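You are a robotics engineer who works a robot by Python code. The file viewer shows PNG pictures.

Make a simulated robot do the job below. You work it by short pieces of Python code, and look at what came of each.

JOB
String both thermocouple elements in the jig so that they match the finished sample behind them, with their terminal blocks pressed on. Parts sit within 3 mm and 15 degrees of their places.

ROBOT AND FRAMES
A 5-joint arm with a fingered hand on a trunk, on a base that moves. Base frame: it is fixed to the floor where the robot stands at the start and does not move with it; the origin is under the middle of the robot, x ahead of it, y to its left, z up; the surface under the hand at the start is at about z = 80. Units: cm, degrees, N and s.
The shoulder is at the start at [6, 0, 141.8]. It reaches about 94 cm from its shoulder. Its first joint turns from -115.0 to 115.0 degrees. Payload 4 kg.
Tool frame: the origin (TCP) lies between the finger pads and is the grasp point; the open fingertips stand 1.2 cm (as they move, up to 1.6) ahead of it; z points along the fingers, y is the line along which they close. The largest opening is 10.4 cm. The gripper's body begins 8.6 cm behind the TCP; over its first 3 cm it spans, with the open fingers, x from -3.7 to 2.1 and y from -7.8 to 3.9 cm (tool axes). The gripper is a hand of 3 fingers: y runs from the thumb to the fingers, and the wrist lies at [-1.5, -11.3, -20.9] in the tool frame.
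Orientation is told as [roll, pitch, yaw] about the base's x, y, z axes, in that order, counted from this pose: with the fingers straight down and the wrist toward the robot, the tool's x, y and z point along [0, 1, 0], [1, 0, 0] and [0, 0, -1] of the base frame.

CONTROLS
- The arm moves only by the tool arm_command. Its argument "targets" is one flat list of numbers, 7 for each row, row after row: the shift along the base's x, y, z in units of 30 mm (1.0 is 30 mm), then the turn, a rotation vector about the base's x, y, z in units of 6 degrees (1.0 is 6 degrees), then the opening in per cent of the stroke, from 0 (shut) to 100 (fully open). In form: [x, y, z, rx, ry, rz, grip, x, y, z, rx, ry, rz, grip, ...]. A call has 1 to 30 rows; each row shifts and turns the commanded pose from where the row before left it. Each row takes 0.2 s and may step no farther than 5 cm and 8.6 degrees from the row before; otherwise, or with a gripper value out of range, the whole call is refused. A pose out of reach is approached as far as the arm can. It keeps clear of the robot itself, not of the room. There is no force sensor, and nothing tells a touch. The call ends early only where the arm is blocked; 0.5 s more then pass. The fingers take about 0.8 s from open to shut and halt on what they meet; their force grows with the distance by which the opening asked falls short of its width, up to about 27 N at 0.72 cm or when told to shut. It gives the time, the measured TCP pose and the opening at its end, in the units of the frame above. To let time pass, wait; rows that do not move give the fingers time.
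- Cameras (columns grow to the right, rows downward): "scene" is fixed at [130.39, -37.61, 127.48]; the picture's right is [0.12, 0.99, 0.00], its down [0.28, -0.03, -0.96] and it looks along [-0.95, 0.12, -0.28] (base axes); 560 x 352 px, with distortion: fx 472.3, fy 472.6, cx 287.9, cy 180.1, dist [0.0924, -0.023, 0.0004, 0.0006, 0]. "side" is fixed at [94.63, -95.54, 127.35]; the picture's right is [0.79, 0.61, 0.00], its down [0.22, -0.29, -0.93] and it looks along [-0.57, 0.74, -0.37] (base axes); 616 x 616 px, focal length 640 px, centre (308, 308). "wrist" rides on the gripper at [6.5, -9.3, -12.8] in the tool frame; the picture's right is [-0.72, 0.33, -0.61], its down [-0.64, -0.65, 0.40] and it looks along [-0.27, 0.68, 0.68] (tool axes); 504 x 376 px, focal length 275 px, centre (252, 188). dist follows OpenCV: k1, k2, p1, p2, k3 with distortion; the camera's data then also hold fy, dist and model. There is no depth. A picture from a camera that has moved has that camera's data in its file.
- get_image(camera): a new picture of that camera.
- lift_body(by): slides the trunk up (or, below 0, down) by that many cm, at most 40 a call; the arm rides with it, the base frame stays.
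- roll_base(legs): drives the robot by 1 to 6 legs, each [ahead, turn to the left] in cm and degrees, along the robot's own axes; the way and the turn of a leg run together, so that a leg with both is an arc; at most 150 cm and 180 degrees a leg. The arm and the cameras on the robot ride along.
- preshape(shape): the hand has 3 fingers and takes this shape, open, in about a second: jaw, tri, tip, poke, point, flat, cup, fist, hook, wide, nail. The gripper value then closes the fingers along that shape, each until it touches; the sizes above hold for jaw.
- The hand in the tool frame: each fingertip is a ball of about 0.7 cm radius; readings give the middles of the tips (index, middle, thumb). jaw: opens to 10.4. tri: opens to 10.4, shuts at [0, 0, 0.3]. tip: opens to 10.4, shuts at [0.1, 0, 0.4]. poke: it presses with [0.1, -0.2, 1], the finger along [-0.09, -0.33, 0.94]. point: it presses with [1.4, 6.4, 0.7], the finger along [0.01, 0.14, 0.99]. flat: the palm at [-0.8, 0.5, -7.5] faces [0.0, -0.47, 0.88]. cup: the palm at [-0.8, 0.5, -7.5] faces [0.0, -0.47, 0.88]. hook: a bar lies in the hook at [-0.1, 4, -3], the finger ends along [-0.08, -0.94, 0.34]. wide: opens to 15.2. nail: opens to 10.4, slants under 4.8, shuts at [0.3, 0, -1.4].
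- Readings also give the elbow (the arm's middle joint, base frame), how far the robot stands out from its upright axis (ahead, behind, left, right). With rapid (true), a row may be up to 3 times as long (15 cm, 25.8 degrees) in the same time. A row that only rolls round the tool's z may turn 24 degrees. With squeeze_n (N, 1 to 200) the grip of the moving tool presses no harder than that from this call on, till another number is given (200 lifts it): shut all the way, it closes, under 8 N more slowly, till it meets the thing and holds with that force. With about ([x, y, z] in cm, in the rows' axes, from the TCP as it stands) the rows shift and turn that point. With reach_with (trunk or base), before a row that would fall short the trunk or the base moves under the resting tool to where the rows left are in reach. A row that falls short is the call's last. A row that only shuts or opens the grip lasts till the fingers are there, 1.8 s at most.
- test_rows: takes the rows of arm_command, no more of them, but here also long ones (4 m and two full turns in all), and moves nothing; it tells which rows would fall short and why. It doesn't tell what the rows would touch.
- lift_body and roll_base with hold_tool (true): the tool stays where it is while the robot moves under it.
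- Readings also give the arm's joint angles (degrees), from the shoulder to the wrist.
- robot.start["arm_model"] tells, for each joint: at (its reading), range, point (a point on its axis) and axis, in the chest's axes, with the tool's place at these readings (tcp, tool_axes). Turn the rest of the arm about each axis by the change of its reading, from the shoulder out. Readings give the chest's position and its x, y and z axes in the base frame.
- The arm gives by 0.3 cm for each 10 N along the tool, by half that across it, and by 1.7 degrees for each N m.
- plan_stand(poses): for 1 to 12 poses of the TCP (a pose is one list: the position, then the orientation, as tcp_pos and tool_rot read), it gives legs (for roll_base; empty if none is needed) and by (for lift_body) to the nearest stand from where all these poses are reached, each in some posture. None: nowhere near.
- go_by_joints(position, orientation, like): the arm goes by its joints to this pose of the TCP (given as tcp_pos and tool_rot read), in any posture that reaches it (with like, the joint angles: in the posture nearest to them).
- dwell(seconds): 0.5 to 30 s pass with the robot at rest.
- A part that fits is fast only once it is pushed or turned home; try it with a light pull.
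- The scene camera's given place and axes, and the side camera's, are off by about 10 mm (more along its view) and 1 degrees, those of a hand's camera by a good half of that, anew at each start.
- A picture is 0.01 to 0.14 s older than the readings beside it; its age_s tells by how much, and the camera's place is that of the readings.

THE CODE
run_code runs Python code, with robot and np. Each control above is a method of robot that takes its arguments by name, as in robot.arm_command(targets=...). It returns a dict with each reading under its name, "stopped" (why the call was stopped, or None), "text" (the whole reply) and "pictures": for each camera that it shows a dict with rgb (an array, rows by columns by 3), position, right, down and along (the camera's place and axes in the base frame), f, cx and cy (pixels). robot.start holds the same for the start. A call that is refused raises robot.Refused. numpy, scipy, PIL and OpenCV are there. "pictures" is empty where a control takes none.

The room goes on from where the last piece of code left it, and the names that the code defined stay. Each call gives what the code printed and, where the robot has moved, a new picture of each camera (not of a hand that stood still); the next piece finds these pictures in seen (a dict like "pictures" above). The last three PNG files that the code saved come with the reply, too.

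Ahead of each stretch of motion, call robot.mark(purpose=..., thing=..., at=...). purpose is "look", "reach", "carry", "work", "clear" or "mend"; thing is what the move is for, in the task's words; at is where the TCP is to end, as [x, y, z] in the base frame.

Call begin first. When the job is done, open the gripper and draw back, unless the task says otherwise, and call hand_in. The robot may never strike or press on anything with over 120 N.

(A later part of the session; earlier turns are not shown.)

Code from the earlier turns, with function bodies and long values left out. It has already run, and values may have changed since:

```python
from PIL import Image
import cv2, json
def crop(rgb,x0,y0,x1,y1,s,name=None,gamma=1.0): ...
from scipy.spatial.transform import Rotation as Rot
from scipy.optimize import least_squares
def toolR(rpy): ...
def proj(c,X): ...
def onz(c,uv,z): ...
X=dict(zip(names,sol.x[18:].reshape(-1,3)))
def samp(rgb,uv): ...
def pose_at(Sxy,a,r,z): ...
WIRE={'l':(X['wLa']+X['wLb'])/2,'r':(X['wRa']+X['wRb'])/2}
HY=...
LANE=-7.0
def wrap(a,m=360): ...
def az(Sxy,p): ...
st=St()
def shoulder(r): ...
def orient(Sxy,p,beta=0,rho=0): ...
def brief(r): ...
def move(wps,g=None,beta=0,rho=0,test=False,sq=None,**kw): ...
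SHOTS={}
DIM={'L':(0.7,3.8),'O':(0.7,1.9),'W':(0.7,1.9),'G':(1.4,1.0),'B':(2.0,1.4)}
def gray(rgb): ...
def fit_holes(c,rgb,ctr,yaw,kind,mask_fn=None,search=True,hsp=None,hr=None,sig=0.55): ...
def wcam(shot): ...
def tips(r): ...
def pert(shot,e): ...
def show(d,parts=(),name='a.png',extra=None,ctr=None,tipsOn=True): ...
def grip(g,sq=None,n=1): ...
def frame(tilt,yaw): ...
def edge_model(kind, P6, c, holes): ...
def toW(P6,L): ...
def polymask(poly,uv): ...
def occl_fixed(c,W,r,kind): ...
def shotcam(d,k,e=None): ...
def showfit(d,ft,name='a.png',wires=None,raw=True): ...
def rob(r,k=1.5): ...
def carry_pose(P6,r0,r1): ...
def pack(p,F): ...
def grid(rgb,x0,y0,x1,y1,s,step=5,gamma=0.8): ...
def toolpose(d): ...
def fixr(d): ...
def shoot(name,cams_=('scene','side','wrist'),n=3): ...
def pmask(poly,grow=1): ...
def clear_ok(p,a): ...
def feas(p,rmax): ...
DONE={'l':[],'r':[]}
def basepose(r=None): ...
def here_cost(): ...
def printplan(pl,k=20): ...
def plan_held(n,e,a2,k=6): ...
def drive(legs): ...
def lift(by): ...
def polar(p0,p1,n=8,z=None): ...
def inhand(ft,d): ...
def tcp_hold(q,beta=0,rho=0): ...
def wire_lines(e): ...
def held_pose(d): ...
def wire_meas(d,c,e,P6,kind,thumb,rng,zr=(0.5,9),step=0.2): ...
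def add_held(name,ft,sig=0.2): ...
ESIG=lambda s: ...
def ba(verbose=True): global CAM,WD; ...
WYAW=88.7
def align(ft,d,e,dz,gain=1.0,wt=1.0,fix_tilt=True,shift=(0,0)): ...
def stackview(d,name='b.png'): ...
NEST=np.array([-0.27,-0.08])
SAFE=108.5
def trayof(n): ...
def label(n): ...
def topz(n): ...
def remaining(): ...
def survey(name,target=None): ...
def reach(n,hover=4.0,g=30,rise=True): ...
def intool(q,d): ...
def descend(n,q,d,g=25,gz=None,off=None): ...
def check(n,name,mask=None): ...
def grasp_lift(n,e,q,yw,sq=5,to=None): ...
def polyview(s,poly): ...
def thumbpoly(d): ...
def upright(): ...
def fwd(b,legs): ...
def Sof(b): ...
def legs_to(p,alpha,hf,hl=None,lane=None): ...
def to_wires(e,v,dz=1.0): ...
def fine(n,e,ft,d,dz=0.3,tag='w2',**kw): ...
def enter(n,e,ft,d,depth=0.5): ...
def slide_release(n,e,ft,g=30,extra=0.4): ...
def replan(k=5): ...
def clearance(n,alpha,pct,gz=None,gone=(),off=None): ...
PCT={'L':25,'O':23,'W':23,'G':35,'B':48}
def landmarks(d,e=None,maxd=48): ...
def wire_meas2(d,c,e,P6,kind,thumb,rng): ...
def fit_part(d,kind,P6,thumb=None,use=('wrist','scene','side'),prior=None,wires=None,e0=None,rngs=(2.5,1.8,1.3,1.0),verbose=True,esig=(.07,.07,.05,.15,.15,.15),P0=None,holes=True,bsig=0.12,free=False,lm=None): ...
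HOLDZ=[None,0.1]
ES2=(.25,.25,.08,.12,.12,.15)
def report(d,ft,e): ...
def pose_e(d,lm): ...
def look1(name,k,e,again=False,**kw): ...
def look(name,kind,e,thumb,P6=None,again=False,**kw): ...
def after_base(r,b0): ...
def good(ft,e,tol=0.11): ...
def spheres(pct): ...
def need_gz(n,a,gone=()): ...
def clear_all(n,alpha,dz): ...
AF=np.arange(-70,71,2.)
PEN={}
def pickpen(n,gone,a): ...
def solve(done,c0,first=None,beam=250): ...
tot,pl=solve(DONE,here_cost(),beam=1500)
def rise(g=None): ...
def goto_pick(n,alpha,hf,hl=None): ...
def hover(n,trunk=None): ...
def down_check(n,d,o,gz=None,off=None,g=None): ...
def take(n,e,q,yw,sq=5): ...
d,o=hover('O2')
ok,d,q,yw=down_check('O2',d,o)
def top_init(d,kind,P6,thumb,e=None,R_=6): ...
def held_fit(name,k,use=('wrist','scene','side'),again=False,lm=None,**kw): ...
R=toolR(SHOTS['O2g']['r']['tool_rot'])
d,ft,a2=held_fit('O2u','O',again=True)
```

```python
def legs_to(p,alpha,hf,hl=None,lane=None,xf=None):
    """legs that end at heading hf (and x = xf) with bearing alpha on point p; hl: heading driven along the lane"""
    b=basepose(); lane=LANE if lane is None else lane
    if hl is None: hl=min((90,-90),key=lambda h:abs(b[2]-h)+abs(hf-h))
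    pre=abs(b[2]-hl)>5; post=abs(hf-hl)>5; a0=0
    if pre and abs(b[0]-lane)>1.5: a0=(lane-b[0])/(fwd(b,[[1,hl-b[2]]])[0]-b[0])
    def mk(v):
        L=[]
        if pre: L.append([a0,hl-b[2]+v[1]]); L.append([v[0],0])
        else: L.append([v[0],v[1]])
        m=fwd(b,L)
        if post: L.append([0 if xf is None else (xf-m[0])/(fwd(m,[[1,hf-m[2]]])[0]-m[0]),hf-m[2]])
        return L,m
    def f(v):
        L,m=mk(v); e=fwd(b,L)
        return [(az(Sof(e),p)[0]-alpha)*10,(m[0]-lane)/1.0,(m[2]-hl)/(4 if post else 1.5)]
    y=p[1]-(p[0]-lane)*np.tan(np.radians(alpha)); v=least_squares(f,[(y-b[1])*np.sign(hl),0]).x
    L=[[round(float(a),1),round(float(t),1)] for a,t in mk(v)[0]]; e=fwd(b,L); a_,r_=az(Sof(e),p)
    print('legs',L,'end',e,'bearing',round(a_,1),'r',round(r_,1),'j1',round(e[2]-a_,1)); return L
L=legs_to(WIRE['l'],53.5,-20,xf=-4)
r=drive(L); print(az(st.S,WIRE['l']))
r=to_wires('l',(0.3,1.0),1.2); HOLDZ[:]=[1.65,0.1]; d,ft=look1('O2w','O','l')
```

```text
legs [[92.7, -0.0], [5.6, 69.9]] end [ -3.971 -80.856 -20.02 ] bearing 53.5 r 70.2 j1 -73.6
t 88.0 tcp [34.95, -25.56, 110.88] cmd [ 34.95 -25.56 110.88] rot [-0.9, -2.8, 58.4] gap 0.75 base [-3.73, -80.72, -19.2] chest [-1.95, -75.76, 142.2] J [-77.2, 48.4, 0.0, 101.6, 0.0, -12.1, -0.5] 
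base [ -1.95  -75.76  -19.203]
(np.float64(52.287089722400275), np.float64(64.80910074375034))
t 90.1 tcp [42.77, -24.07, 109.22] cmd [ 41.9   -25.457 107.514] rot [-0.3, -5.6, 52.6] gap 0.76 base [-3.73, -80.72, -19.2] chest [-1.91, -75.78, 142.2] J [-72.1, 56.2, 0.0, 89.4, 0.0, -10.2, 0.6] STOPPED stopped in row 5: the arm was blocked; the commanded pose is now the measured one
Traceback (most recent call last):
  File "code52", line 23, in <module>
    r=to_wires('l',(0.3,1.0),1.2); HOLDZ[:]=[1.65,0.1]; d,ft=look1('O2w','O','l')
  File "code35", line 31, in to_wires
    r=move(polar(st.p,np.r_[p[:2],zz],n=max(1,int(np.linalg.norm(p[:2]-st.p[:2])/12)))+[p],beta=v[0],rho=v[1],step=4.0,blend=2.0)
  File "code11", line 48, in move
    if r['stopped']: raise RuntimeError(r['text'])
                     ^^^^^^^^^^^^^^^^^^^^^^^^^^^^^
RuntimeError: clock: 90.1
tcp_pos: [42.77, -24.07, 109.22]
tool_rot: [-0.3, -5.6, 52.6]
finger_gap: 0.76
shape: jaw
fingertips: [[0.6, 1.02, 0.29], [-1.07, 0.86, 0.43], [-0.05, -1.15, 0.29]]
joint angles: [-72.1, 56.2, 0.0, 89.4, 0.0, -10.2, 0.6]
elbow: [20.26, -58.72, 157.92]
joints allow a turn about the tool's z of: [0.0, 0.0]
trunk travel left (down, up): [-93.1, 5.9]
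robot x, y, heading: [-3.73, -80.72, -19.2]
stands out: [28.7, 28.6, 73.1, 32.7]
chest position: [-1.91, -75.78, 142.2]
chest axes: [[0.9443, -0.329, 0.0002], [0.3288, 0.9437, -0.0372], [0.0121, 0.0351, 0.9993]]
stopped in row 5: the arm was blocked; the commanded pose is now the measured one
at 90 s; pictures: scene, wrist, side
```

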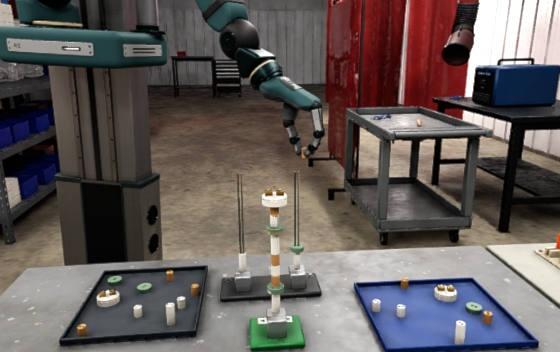

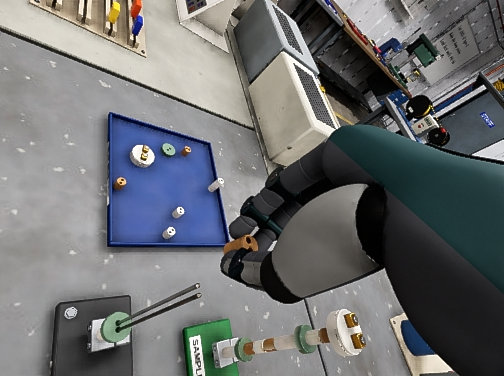

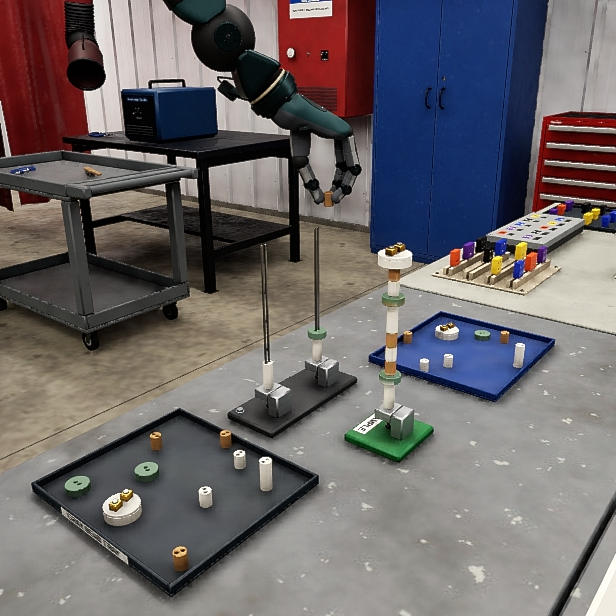

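```python
print(st.log[-2])
r=st.r; st.p=np.array(r['tcp_pos']); d=shoot('tilt'); lm=landmarks(d,maxd=55); print(lm[2],pose_e(d,lm),d['r']['tcp_pos'],d['r']['tool_rot'])
stackview(d,'b.png')
d,ft,a2=held_fit('tilt','O',again=True,lm=lm)
dd=SHOTS['lane']; Image.fromarray(crop(dd['wrist']['rgb'],0,180,300,376,4)).save('c.png')
for h in (0,1,2): print(h,[onz(wcam(dd),uv,h) for uv in [(0,262),(120,319),(235,373),(250,365),(0,229),(247,353)]])
```

```text
clock: 88.0
tcp_pos: [34.95, -25.56, 110.88]
tool_rot: [-0.9, -2.8, 58.4]
finger_gap: 0.75
shape: jaw
fingertips: [[0.6, 1.02, 0.29], [-1.07, 0.86, 0.43], [-0.05, -1.15, 0.29]]
joint angles: [-77.2, 48.4, 0.0, 101.6, 0.0, -12.1, -0.5]
elbow: [16.88, -58.99, 161.44]
trunk travel left (down, up): [-93.1, 5.9]
robot x, y, heading: [-3.73, -80.72, -19.2]
stands out: [28.6, 28.6, 69.5, 32.7]
chest position: [-1.95, -75.76, 142.2]
chest axes: [[0.9443, -0.3289, 0.0005], [0.3287, 0.9437, -0.0373], [0.0118, 0.0353, 0.9993]]
['G2', 'O1', 'W1', 'W2'] [ 0.141 -0.074 -0.003  0.005 -0.004 -0.082] [ 42.689 -24.053 109.226] [-0.311 -5.686 52.596]
top shift [0.062 0.063 0.   ] dyaw 4 score 1108
P6 [ 43.151 -23.988 107.65    5.19   -2.489  91.101] sd [0.048 0.044 0.036 0.578 0.809 1.839] e [ 0.084 -0.061  0.055 -0.052 -0.038 -0.129] n [87, 11, 14] None ['G2', 'O1', 'W1', 'W2'] {('scene', 'bot'): -0.17}
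hold [-0.212  0.167  1.657] tilt [ 5.19  -2.489] yaw change in grip 4.3 needed bearing 50.2
0 [array([ 15.774, -89.221,   0.   ]), array([-29.101, -88.595,   0.   ]), array([-87.695, -88.001,  -0.   ]), array([-94.994, -93.547,   0.   ]), array([ 23.064, -98.238,  -0.   ]), array([-91.637, -97.651,   0.   ])]
1 [array([ 15.629, -89.049,   1.   ]), array([-28.887, -88.428,   1.   ]), array([-87.013, -87.838,   1.   ]), array([-94.252, -93.34 ,   1.   ]), array([ 22.861, -97.993,   1.   ]), array([-90.923, -97.412,   1.   ])]
2 [array([ 15.483, -88.877,   2.   ]), array([-28.674, -88.261,   2.   ]), array([-86.33 , -87.676,   2.   ]), array([-93.511, -93.133,   2.   ]), array([ 22.657, -97.749,   2.   ]), array([-90.208, -97.172,   2.   ])]
at 90 s; pictures: b.png, a.png, c.png
```

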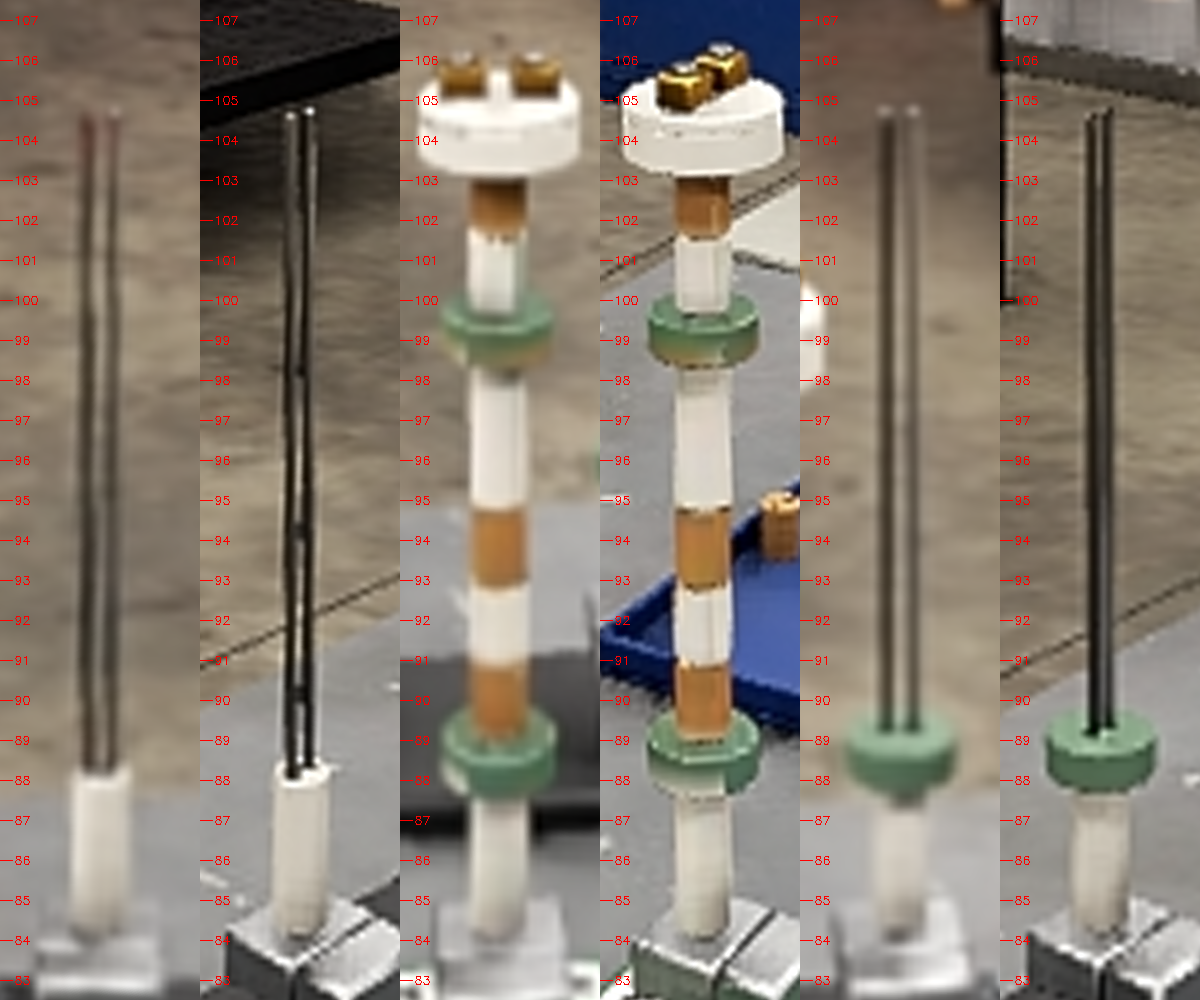

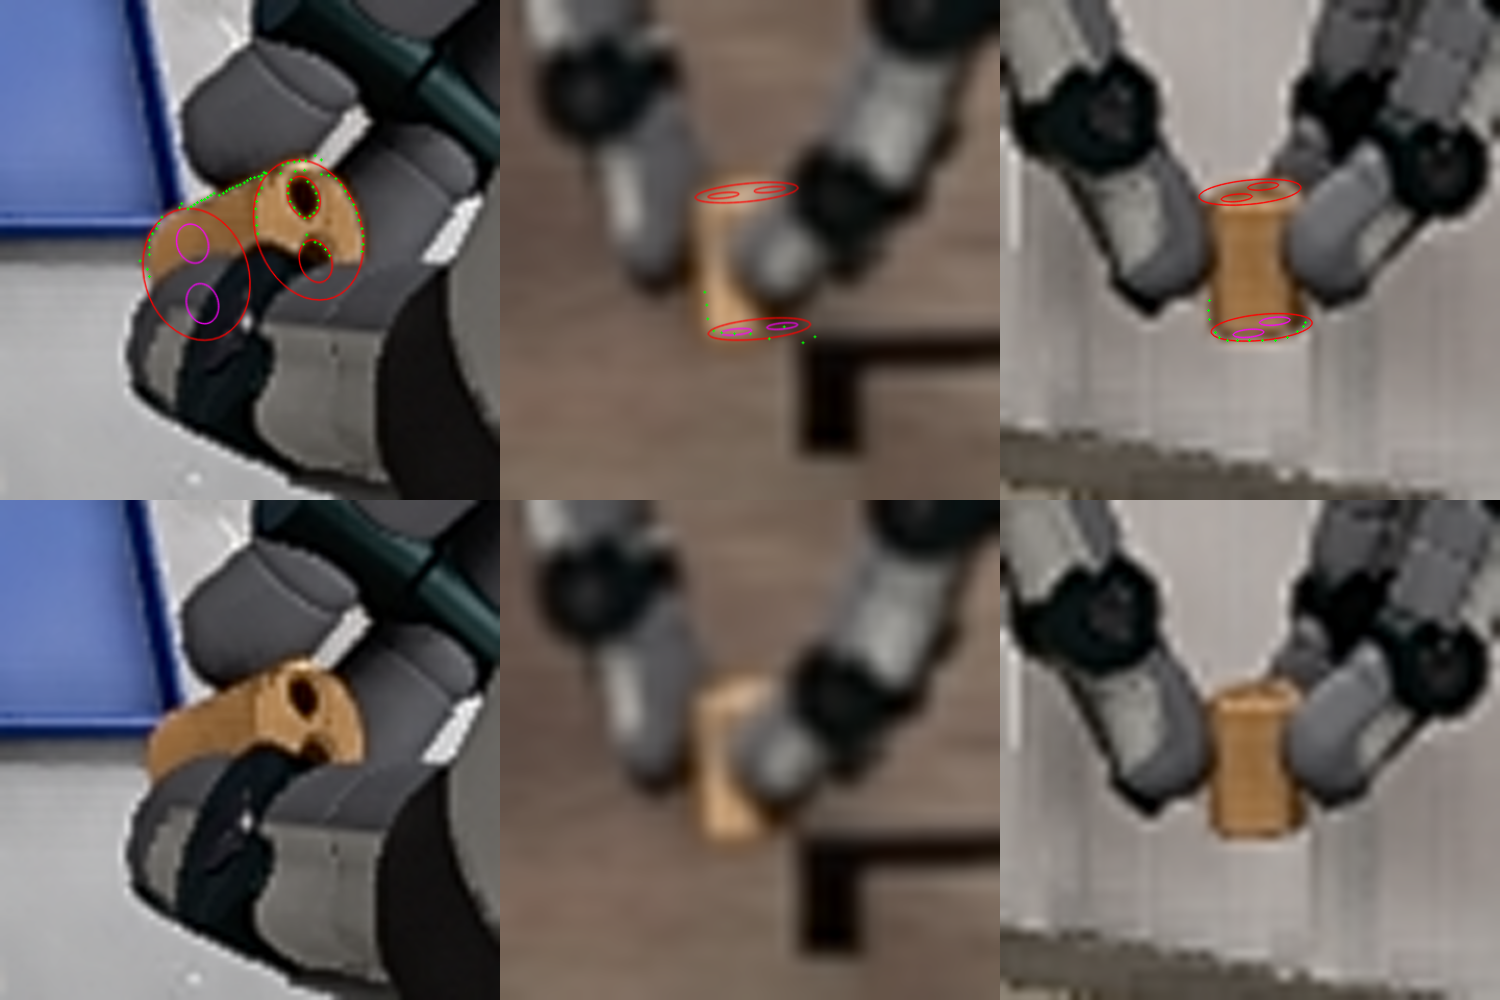

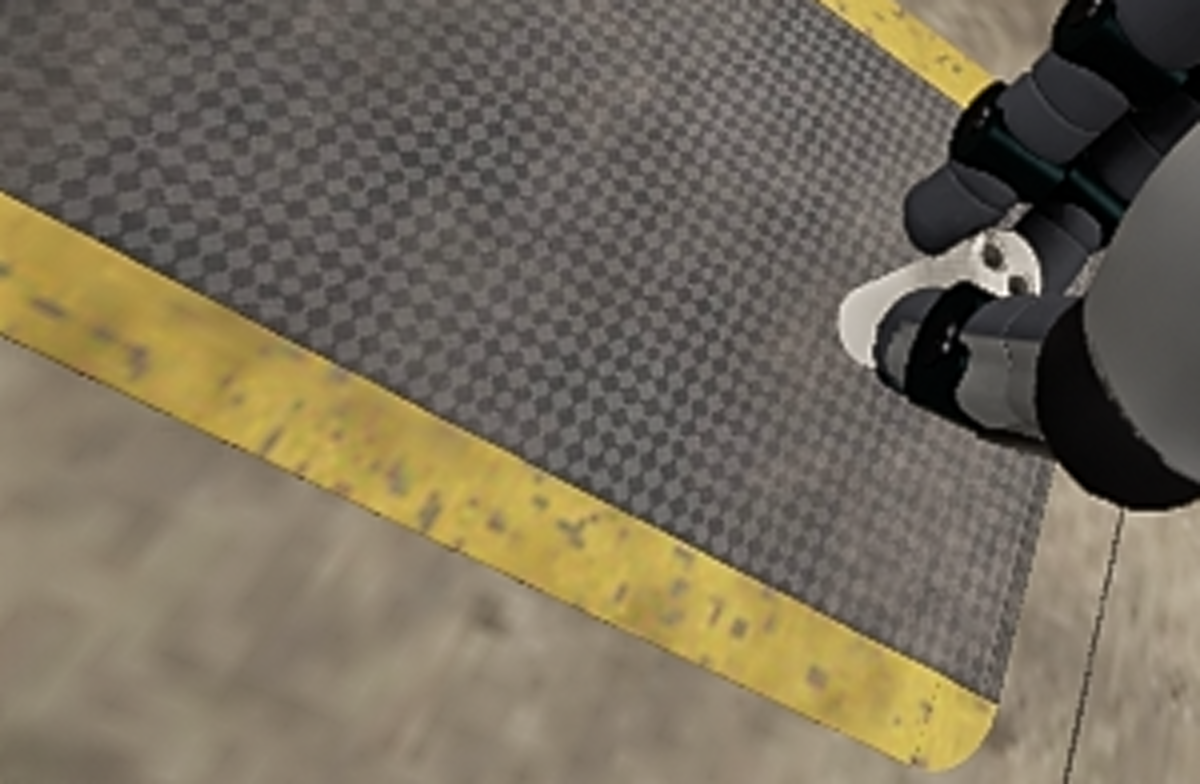

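```python
r=robot.dwell(seconds=0.5); brief(r); print(r['chest axes']); st.r=r
print(robot.test_rows(targets=[0,0,0,0,0,0,0])['text']); print(tips(r))
for y in (0,10,20,30):
    pass
b=basepose(); print(b, r['robot x, y, heading'])
```

```text
t 90.6 tcp [42.78, -24.06, 109.21] cmd [ 42.77 -24.07 109.22] rot [-0.2, -5.6, 52.4] gap 0.87 base [-3.73, -80.72, -19.2] chest [-1.91, -75.78, 142.2] J [-72.1, 56.2, 0.0, 89.4, 0.0, -10.2, 0.6] 
[[0.9443, -0.329, 0.0001], [0.3288, 0.9437, -0.0372], [0.0121, 0.0352, 0.9993]]
every row is in reach
fingertips at the last pose, as now bent (base frame): [[41.8, -26.4, 106.5], [43.0, -27.5, 106.5], [40.9, -28.3, 106.5]]
[[ 42.942 -22.868 109.019]
 [ 44.159 -24.024 109.048]
 [ 42.066 -24.841 108.795]]
[ -1.91  -75.78  -19.209] [-3.73, -80.72, -19.2]
at 91 s; pictures: scene, wrist, side
```

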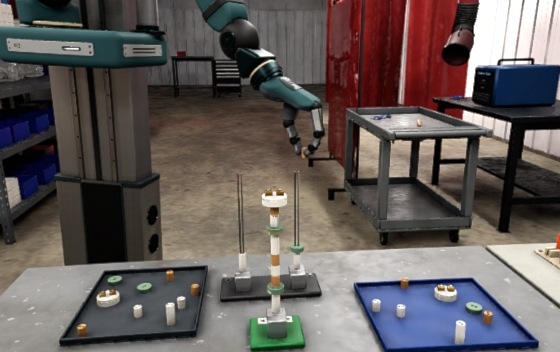

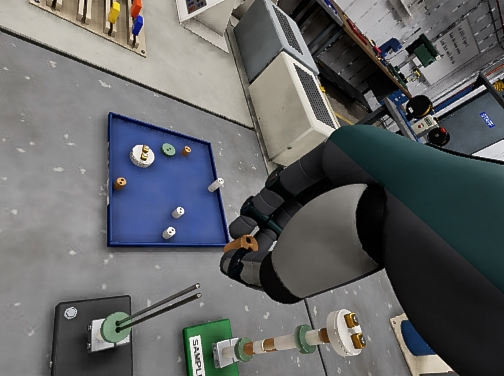

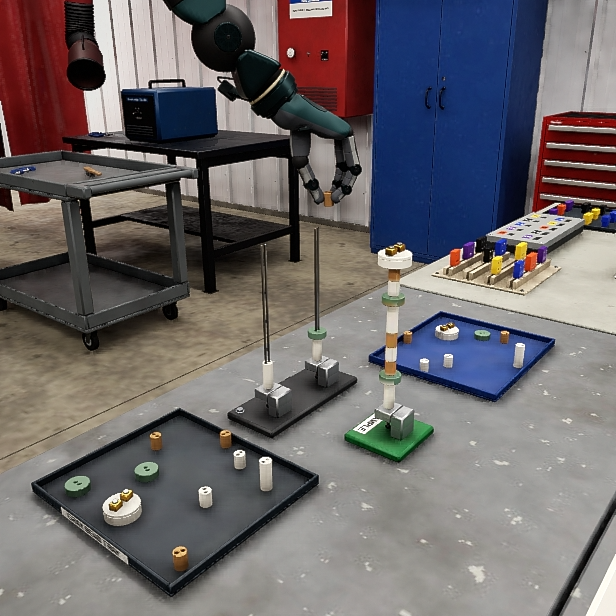

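```python
def basepose(r=None):
    r=r or st.r; ax=np.array(r['chest axes']); p=np.array(r['chest position']); p=p-ax[2]*p[2]/ax[2][2]
    return np.array([p[0],p[1],np.degrees(np.arctan2(ax[0][1],ax[0][0]))])
def lean(): return np.degrees(np.array(st.r['chest axes'][2][:2]))
robot.mark(purpose='mend',thing='back the base off the floor mat',at=[42,-70,112])
r=lift(5.5); print(lean())
r=drive([[-5.2,-70.8]]); print(lean(),r['chest position'])
```

```text
t 91.8 tcp [43.11, -23.81, 114.96] cmd [ 43.11 -23.81 114.96] rot [-0.2, -6.1, 52.5] gap 0.88 base [-3.73, -80.72, -19.2] chest [-1.72, -75.53, 147.68] J [-72.1, 56.2, 0.0, 89.3, 0.0, -10.6, 0.6] 
base [ -3.523 -80.747 -19.209]
[0.699 2.023]
t 95.4 tcp [59.07, -100.71, 112.35] cmd [  59.07 -100.71  112.35] rot [-0.4, -1.9, -19.3] gap 0.9 base [-6.23, -76.42, -90.3] chest [-6.23, -73.81, 147.82] J [-71.9, 64.9, 0.0, 78.5, 0.0, -2.0, 1.0] 
base [ -6.393 -76.575 -90.269]
[0.063 1.071] [-6.23, -73.81, 147.82]
at 95 s; pictures: scene, wrist, side
```

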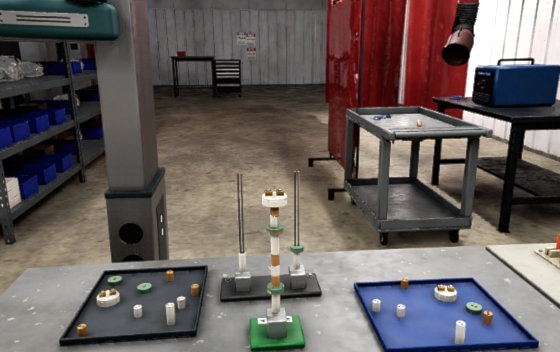

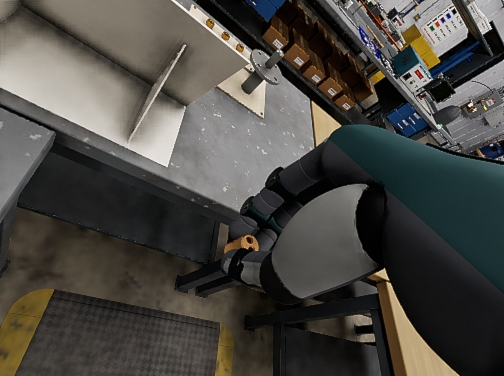

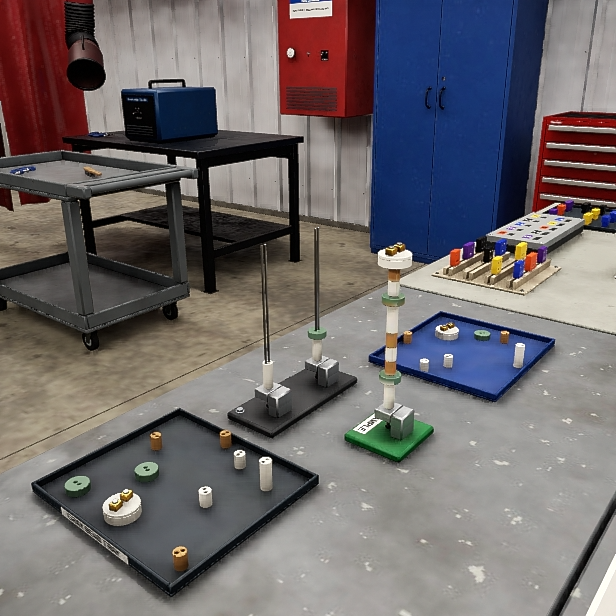

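```python
def probe2(f,l,dh):
    b=basepose(); h=np.radians(b[2]); xy=b[:2]+f*np.array([np.cos(h),np.sin(h)])+l*np.array([-np.sin(h),np.cos(h)]); H=b[2]+dh
    Sx=Sof(np.r_[xy,H])+np.array(st.r['chest axes'][2][:2])*145*0
    rr=robot.plan_stand(poses=[pose_at(Sx,H+104,55,115),pose_at(Sx,H-104,55,115),pose_at(Sx,H,55,115)])
    return xy,(None if rr.get('legs') is None else fwd(b,rr['legs']))
for l in (0,7.5,15,22.5):
    row=[]
    for f in (7.5,0,-7.5,-15,-22.5,-30,-37.5):
        o_=[probe2(f,l,dh) for dh in (0,30)]; row.append((round(o_[0][0][1]),''.join('-' if q is None else ('Y' if np.linalg.norm(q[:2]-xy)<2 else '?') for xy,q in o_)))
    print(round(o_[0][0][0],1),row)
```

```text
-6.2 [(-84, 'YY'), (-77, 'YY'), (-69, 'YY'), (-62, 'YY'), (-54, 'YY'), (-47, 'YY'), (-39, 'YY')]
1.3 [(-84, '--'), (-77, '--'), (-69, '--'), (-62, 'YY'), (-54, 'YY'), (-47, 'YY'), (-39, 'YY')]
8.8 [(-84, '--'), (-77, '--'), (-69, '--'), (-62, '--'), (-54, '--'), (-47, 'YY'), (-39, 'YY')]
16.3 [(-84, '--'), (-77, '--'), (-69, '--'), (-62, '--'), (-54, '--'), (-47, '--'), (-39, '--')]
at 95 s; pictures: scene, wrist, side
```

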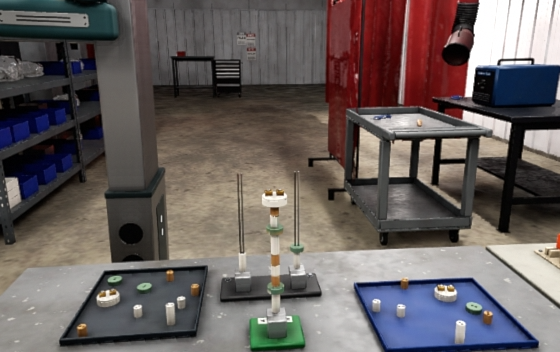

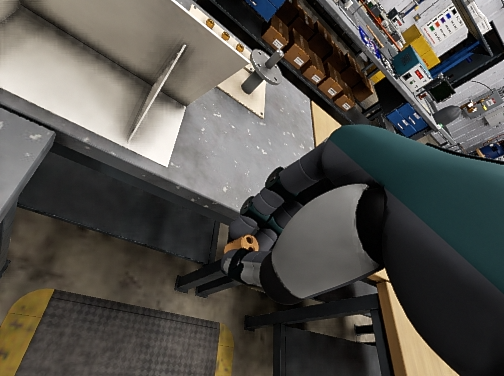

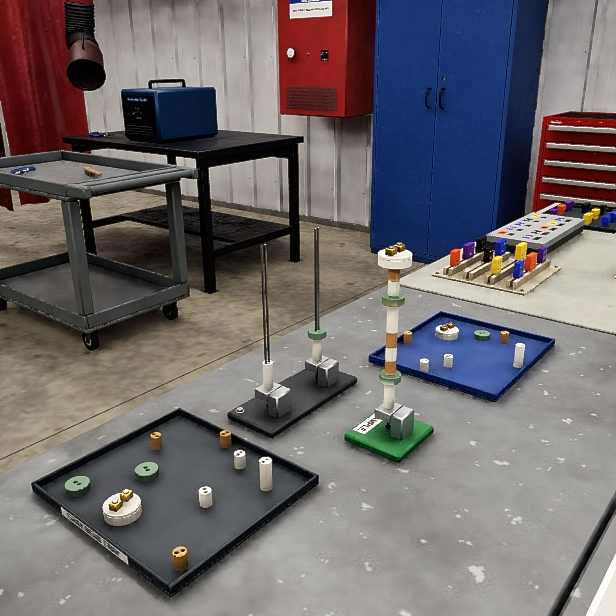

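```python
def tdt(goal,first_straight=True):
    """reverse/advance along the present heading, turn, advance: ends at goal"""
    b=basepose(); u=np.array([np.cos(np.radians(b[2])),np.sin(np.radians(b[2]))]); w=np.array([np.cos(np.radians(goal[2])),np.sin(np.radians(goal[2]))])
    s=np.linalg.solve(np.stack([u,w],1),np.array(goal[:2])-b[:2]); L=[[s[0],0],[0,goal[2]-b[2]],[s[1],0]]; print(np.round(L,1).tolist(),fwd(b,L)); return L
r=drive(tdt((0.8,-61.8,-61))); print(lean(),az(st.S,WIRE['l']))
print(robot.test_rows(targets=[0,0,0,0,0,0,0])['text']); print(tips(r))
```

```text
[[-27.5, 0.0], [0.0, 29.3], [14.6, 0.0]] [  0.8 -61.8 -61. ]
t 100.1 tcp [70.07, -52.27, 112.27] cmd [ 70.07 -52.27 112.27] rot [0.6, -1.8, 10.8] gap 0.89 base [0.74, -61.56, -60.8] chest [1.04, -61.74, 147.39] J [-72.2, 63.3, 0.0, 80.8, 0.0, -3.0, 0.7] 
base [  0.907 -61.593 -60.869]
[ 0.052 -0.057] (np.float64(45.789796206047015), np.float64(56.347818657393766))
every row is in reach
fingertips at the last pose, as now bent (base frame): [[70.9, -51.3, 112.0], [71.1, -53.0, 112.0], [68.9, -52.2, 112.0]]
[[ 70.967 -51.485 112.018]
 [ 71.113 -53.158 112.036]
 [ 69.028 -52.375 112.028]]
at 100 s; pictures: scene, wrist, side
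```

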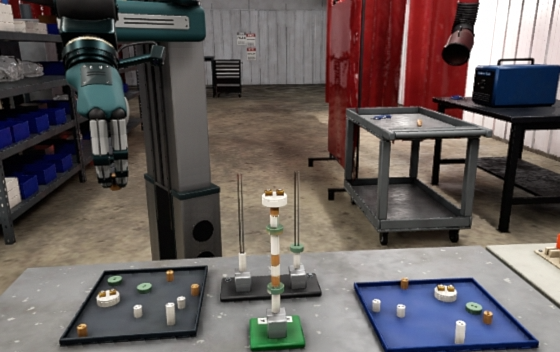

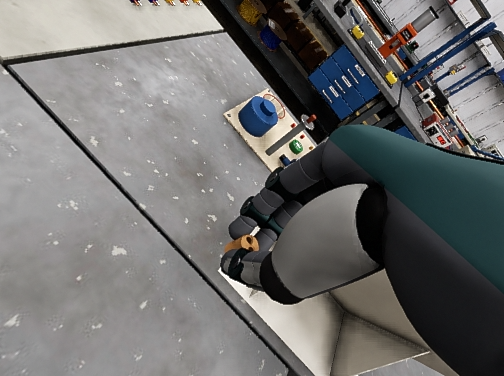

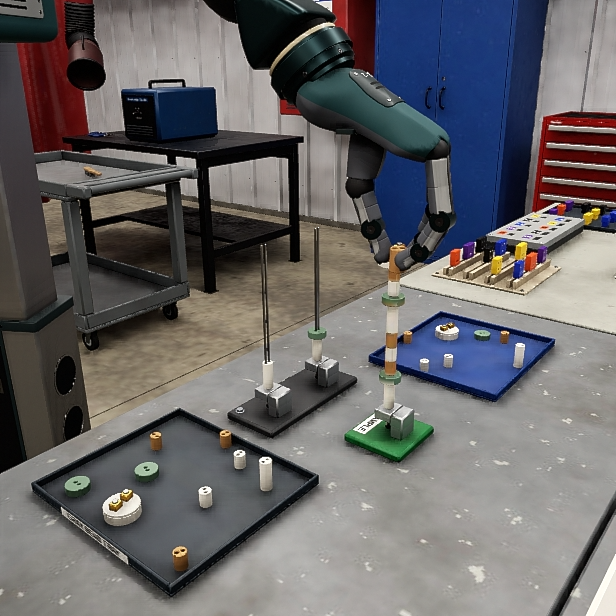

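```python
def sync_angles():
    Rm=toolR(st.r['tool_rot']); s_=least_squares(lambda u:Rot.from_matrix(orient(st.S,st.p,*u)@Rm.T).as_rotvec(degrees=True),[0.,0.]); st.beta,st.rho=s_.x; print('beta,rho',s_.x,'rest',s_.fun)
sync_angles()
def after_base(r,b0):
    st.r=r; st.S=shoulder(r); st.p=np.array(r['tcp_pos'],float); st.log.append(r['text']); brief(r); print('base',basepose(r),'lean',lean())
    if r['stopped'] or np.abs(lean()).max()>0.3: raise RuntimeError(r['text'])
    sync_angles()
robot.mark(purpose='carry',thing='orange bead to the left element',at=[float(v_) for v_ in WIRE['l']])
st.hold=(np.array([-0.25,0.11,1.64]),st.hold[1]); print(upright())
r=to_wires('l',(0.0,-1.0),1.2); HOLDZ[:]=[1.65,0.1]; d,ft=look1('O2w','O','l')
```

```text
beta,rho [1.804 0.697] rest [-0.16  -0.032 -0.123]
(array([ 0.061, -2.329]), np.float64(48.13252082210869))
t 103.1 tcp [41.77, -25.2, 107.45] cmd [ 41.892 -25.458 107.528] rot [-0.6, -0.3, 47.1] gap 0.89 base [0.74, -61.54, -60.8] chest [0.83, -61.79, 147.37] J [-107.0, 59.9, 0.0, 103.3, 0.0, -20.5, -1.2] 
bearing (np.float64(46.059869854231195), np.float64(56.24041374279756))
P6 [ 42.087 -25.201 105.956  -1.09   -1.171  85.294] sd [0.03  0.015 0.037 0.473 0.745 1.761] e [-0.037 -0.06  -0.011 -0.138  0.01  -0.089] n [88, 11, 14] 166 ['O1', 'W1'] {('scene', 'bot'): -0.17, ('side', 'side'): -0.22}
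offset [-0.075  0.359  1.266] tilt [-1.09  -1.171] yaw err -3.4 hold [-0.248  0.17   1.575] was [-0.25  0.11  1.64]
at 103 s; pictures: scene, wrist, side, a.png
```

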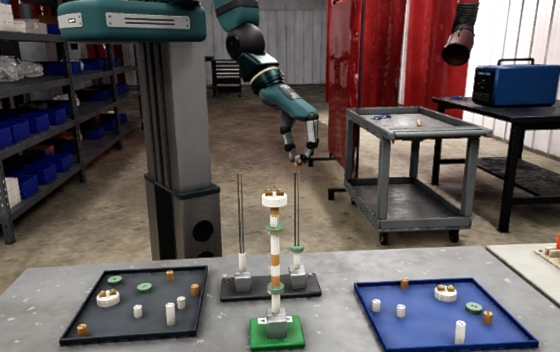

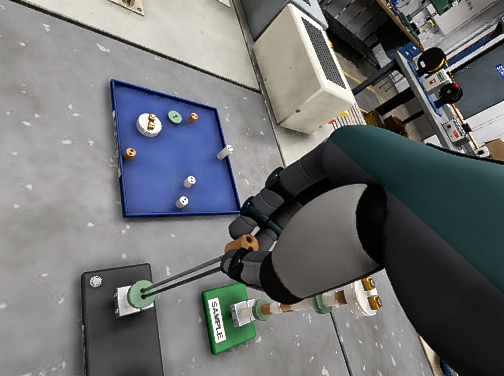

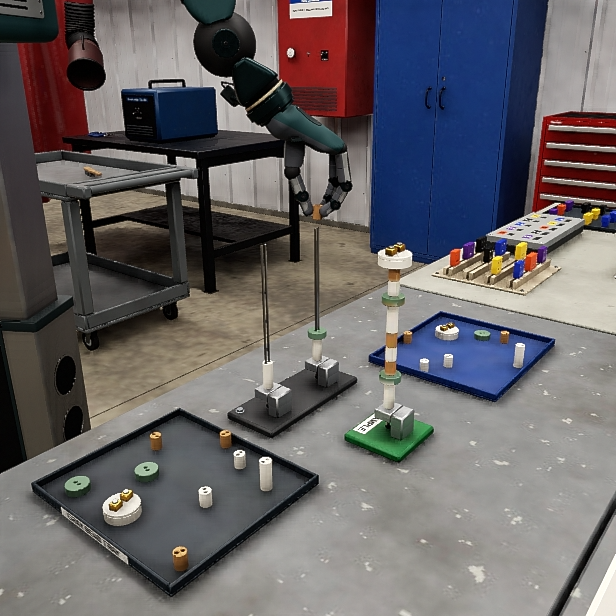

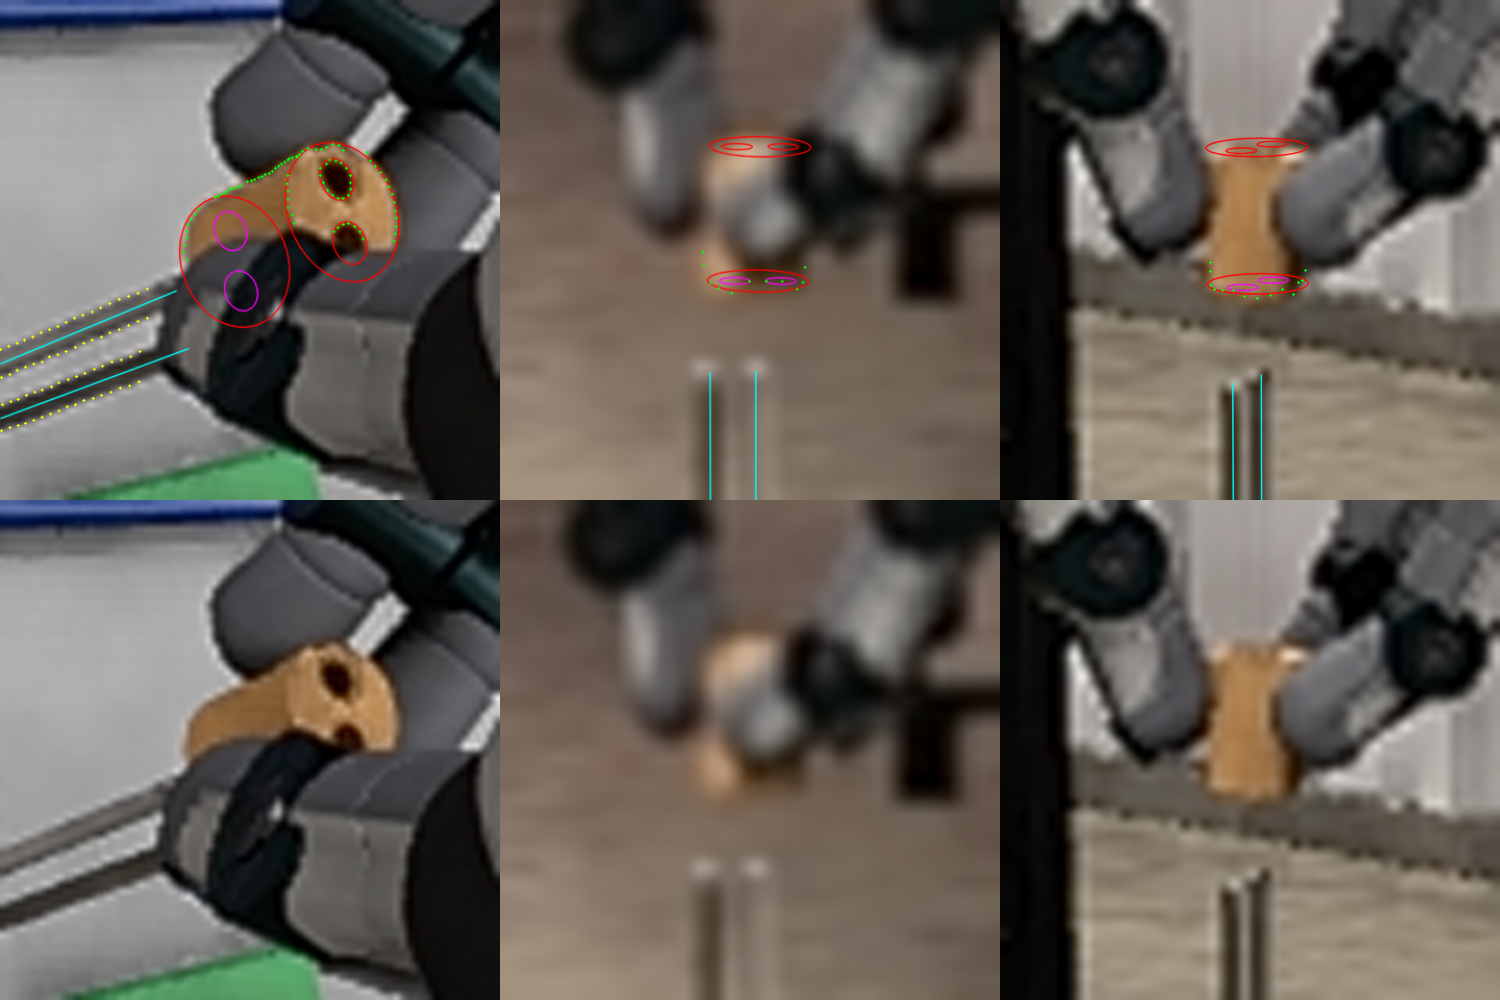

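```python
HOLDZ[:]=[1.67,0.06]; d,ft=look1('O2w','O','l',again=True)
d,ft=fine('O2','l',ft,d,wt=0.6)
if good(ft,'l'):
    showfit(d,ft,'b.png',wires='l'); ok,d,ft=enter('O2','l',ft,d)
```

```text
P6 [ 42.085 -25.198 105.947  -1.068  -1.106  85.354] sd [0.03  0.015 0.036 0.474 0.742 1.774] e [-0.067 -0.064  0.013 -0.137 -0.008 -0.116] n [88, 11, 14] 166 ['O1', 'W1'] {('scene', 'bot'): -0.19, ('side', 'side'): -0.22}
offset [-0.078  0.362  1.256] tilt [-1.068 -1.106] yaw err -3.3 hold [-0.263  0.193  1.609] was [-0.25  0.11  1.64]
cmd [ 41.97  -25.817 106.571] beta,rho [-0.011 -1.079] expect [ 42.163 -25.56  104.99   -1.114  -1.128  85.111]
t 104.0 tcp [41.87, -25.52, 106.5] cmd [ 41.97  -25.817 106.571] rot [-0.8, -0.3, 47.1] gap 0.89 base [0.74, -61.54, -60.8] chest [0.86, -61.79, 147.36] J [-106.7, 61.2, 0.0, 102.9, 0.0, -21.4, -1.4] 
P6 [ 42.11  -25.602 104.936  -1.609  -0.332  84.549] sd [0.038 0.016 0.035 0.487 0.769 1.789] e [ 0.053  0.117  0.037 -0.077 -0.061 -0.165] n [89, 10, 14] 155 ['O1', 'W1', 'W2'] {('scene', 'bot'): -0.35, ('side', 'side'): 0.17}
offset [-0.052 -0.042  0.246] tilt [-1.609 -0.332] yaw err -4.2 hold [-0.231  0.131  1.571] was [-0.263  0.193  1.609]
cmd [ 42.022 -25.775 106.495] beta,rho [-0.011 -1.079] expect [ 42.163 -25.56  104.86   -1.609  -0.331  84.541]
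t 105.5 tcp [41.84, -25.29, 105.77] cmd [ 42.022 -25.775 105.825] rot [-0.8, -0.3, 47.1] gap 0.78 base [0.74, -61.54, -60.8] chest [0.86, -61.79, 147.36] J [-106.8, 62.3, 0.0, 102.0, 0.0, -21.7, -1.4] 
P6 [ 42.172 -25.53  104.222   0.161   0.606  88.134] sd [0.037 0.016 0.035 0.487 0.783 2.083] e [-0.042 -0.034  0.054 -0.076 -0.018 -0.061] n [84, 10, 14] 141 ['O1', 'W1'] {('wrist', 'top'): -0.15, ('scene', 'bot'): -0.27, ('scene', 'side'): 0.18}
offset [ 0.009  0.031 -0.468] tilt [0.161 0.606] yaw err -0.6 hold [-0.236  0.118  1.593] was [-0.231  0.131  1.571]
ENTERED
at 106 s; pictures: scene, wrist, side, b.png, a.png
```

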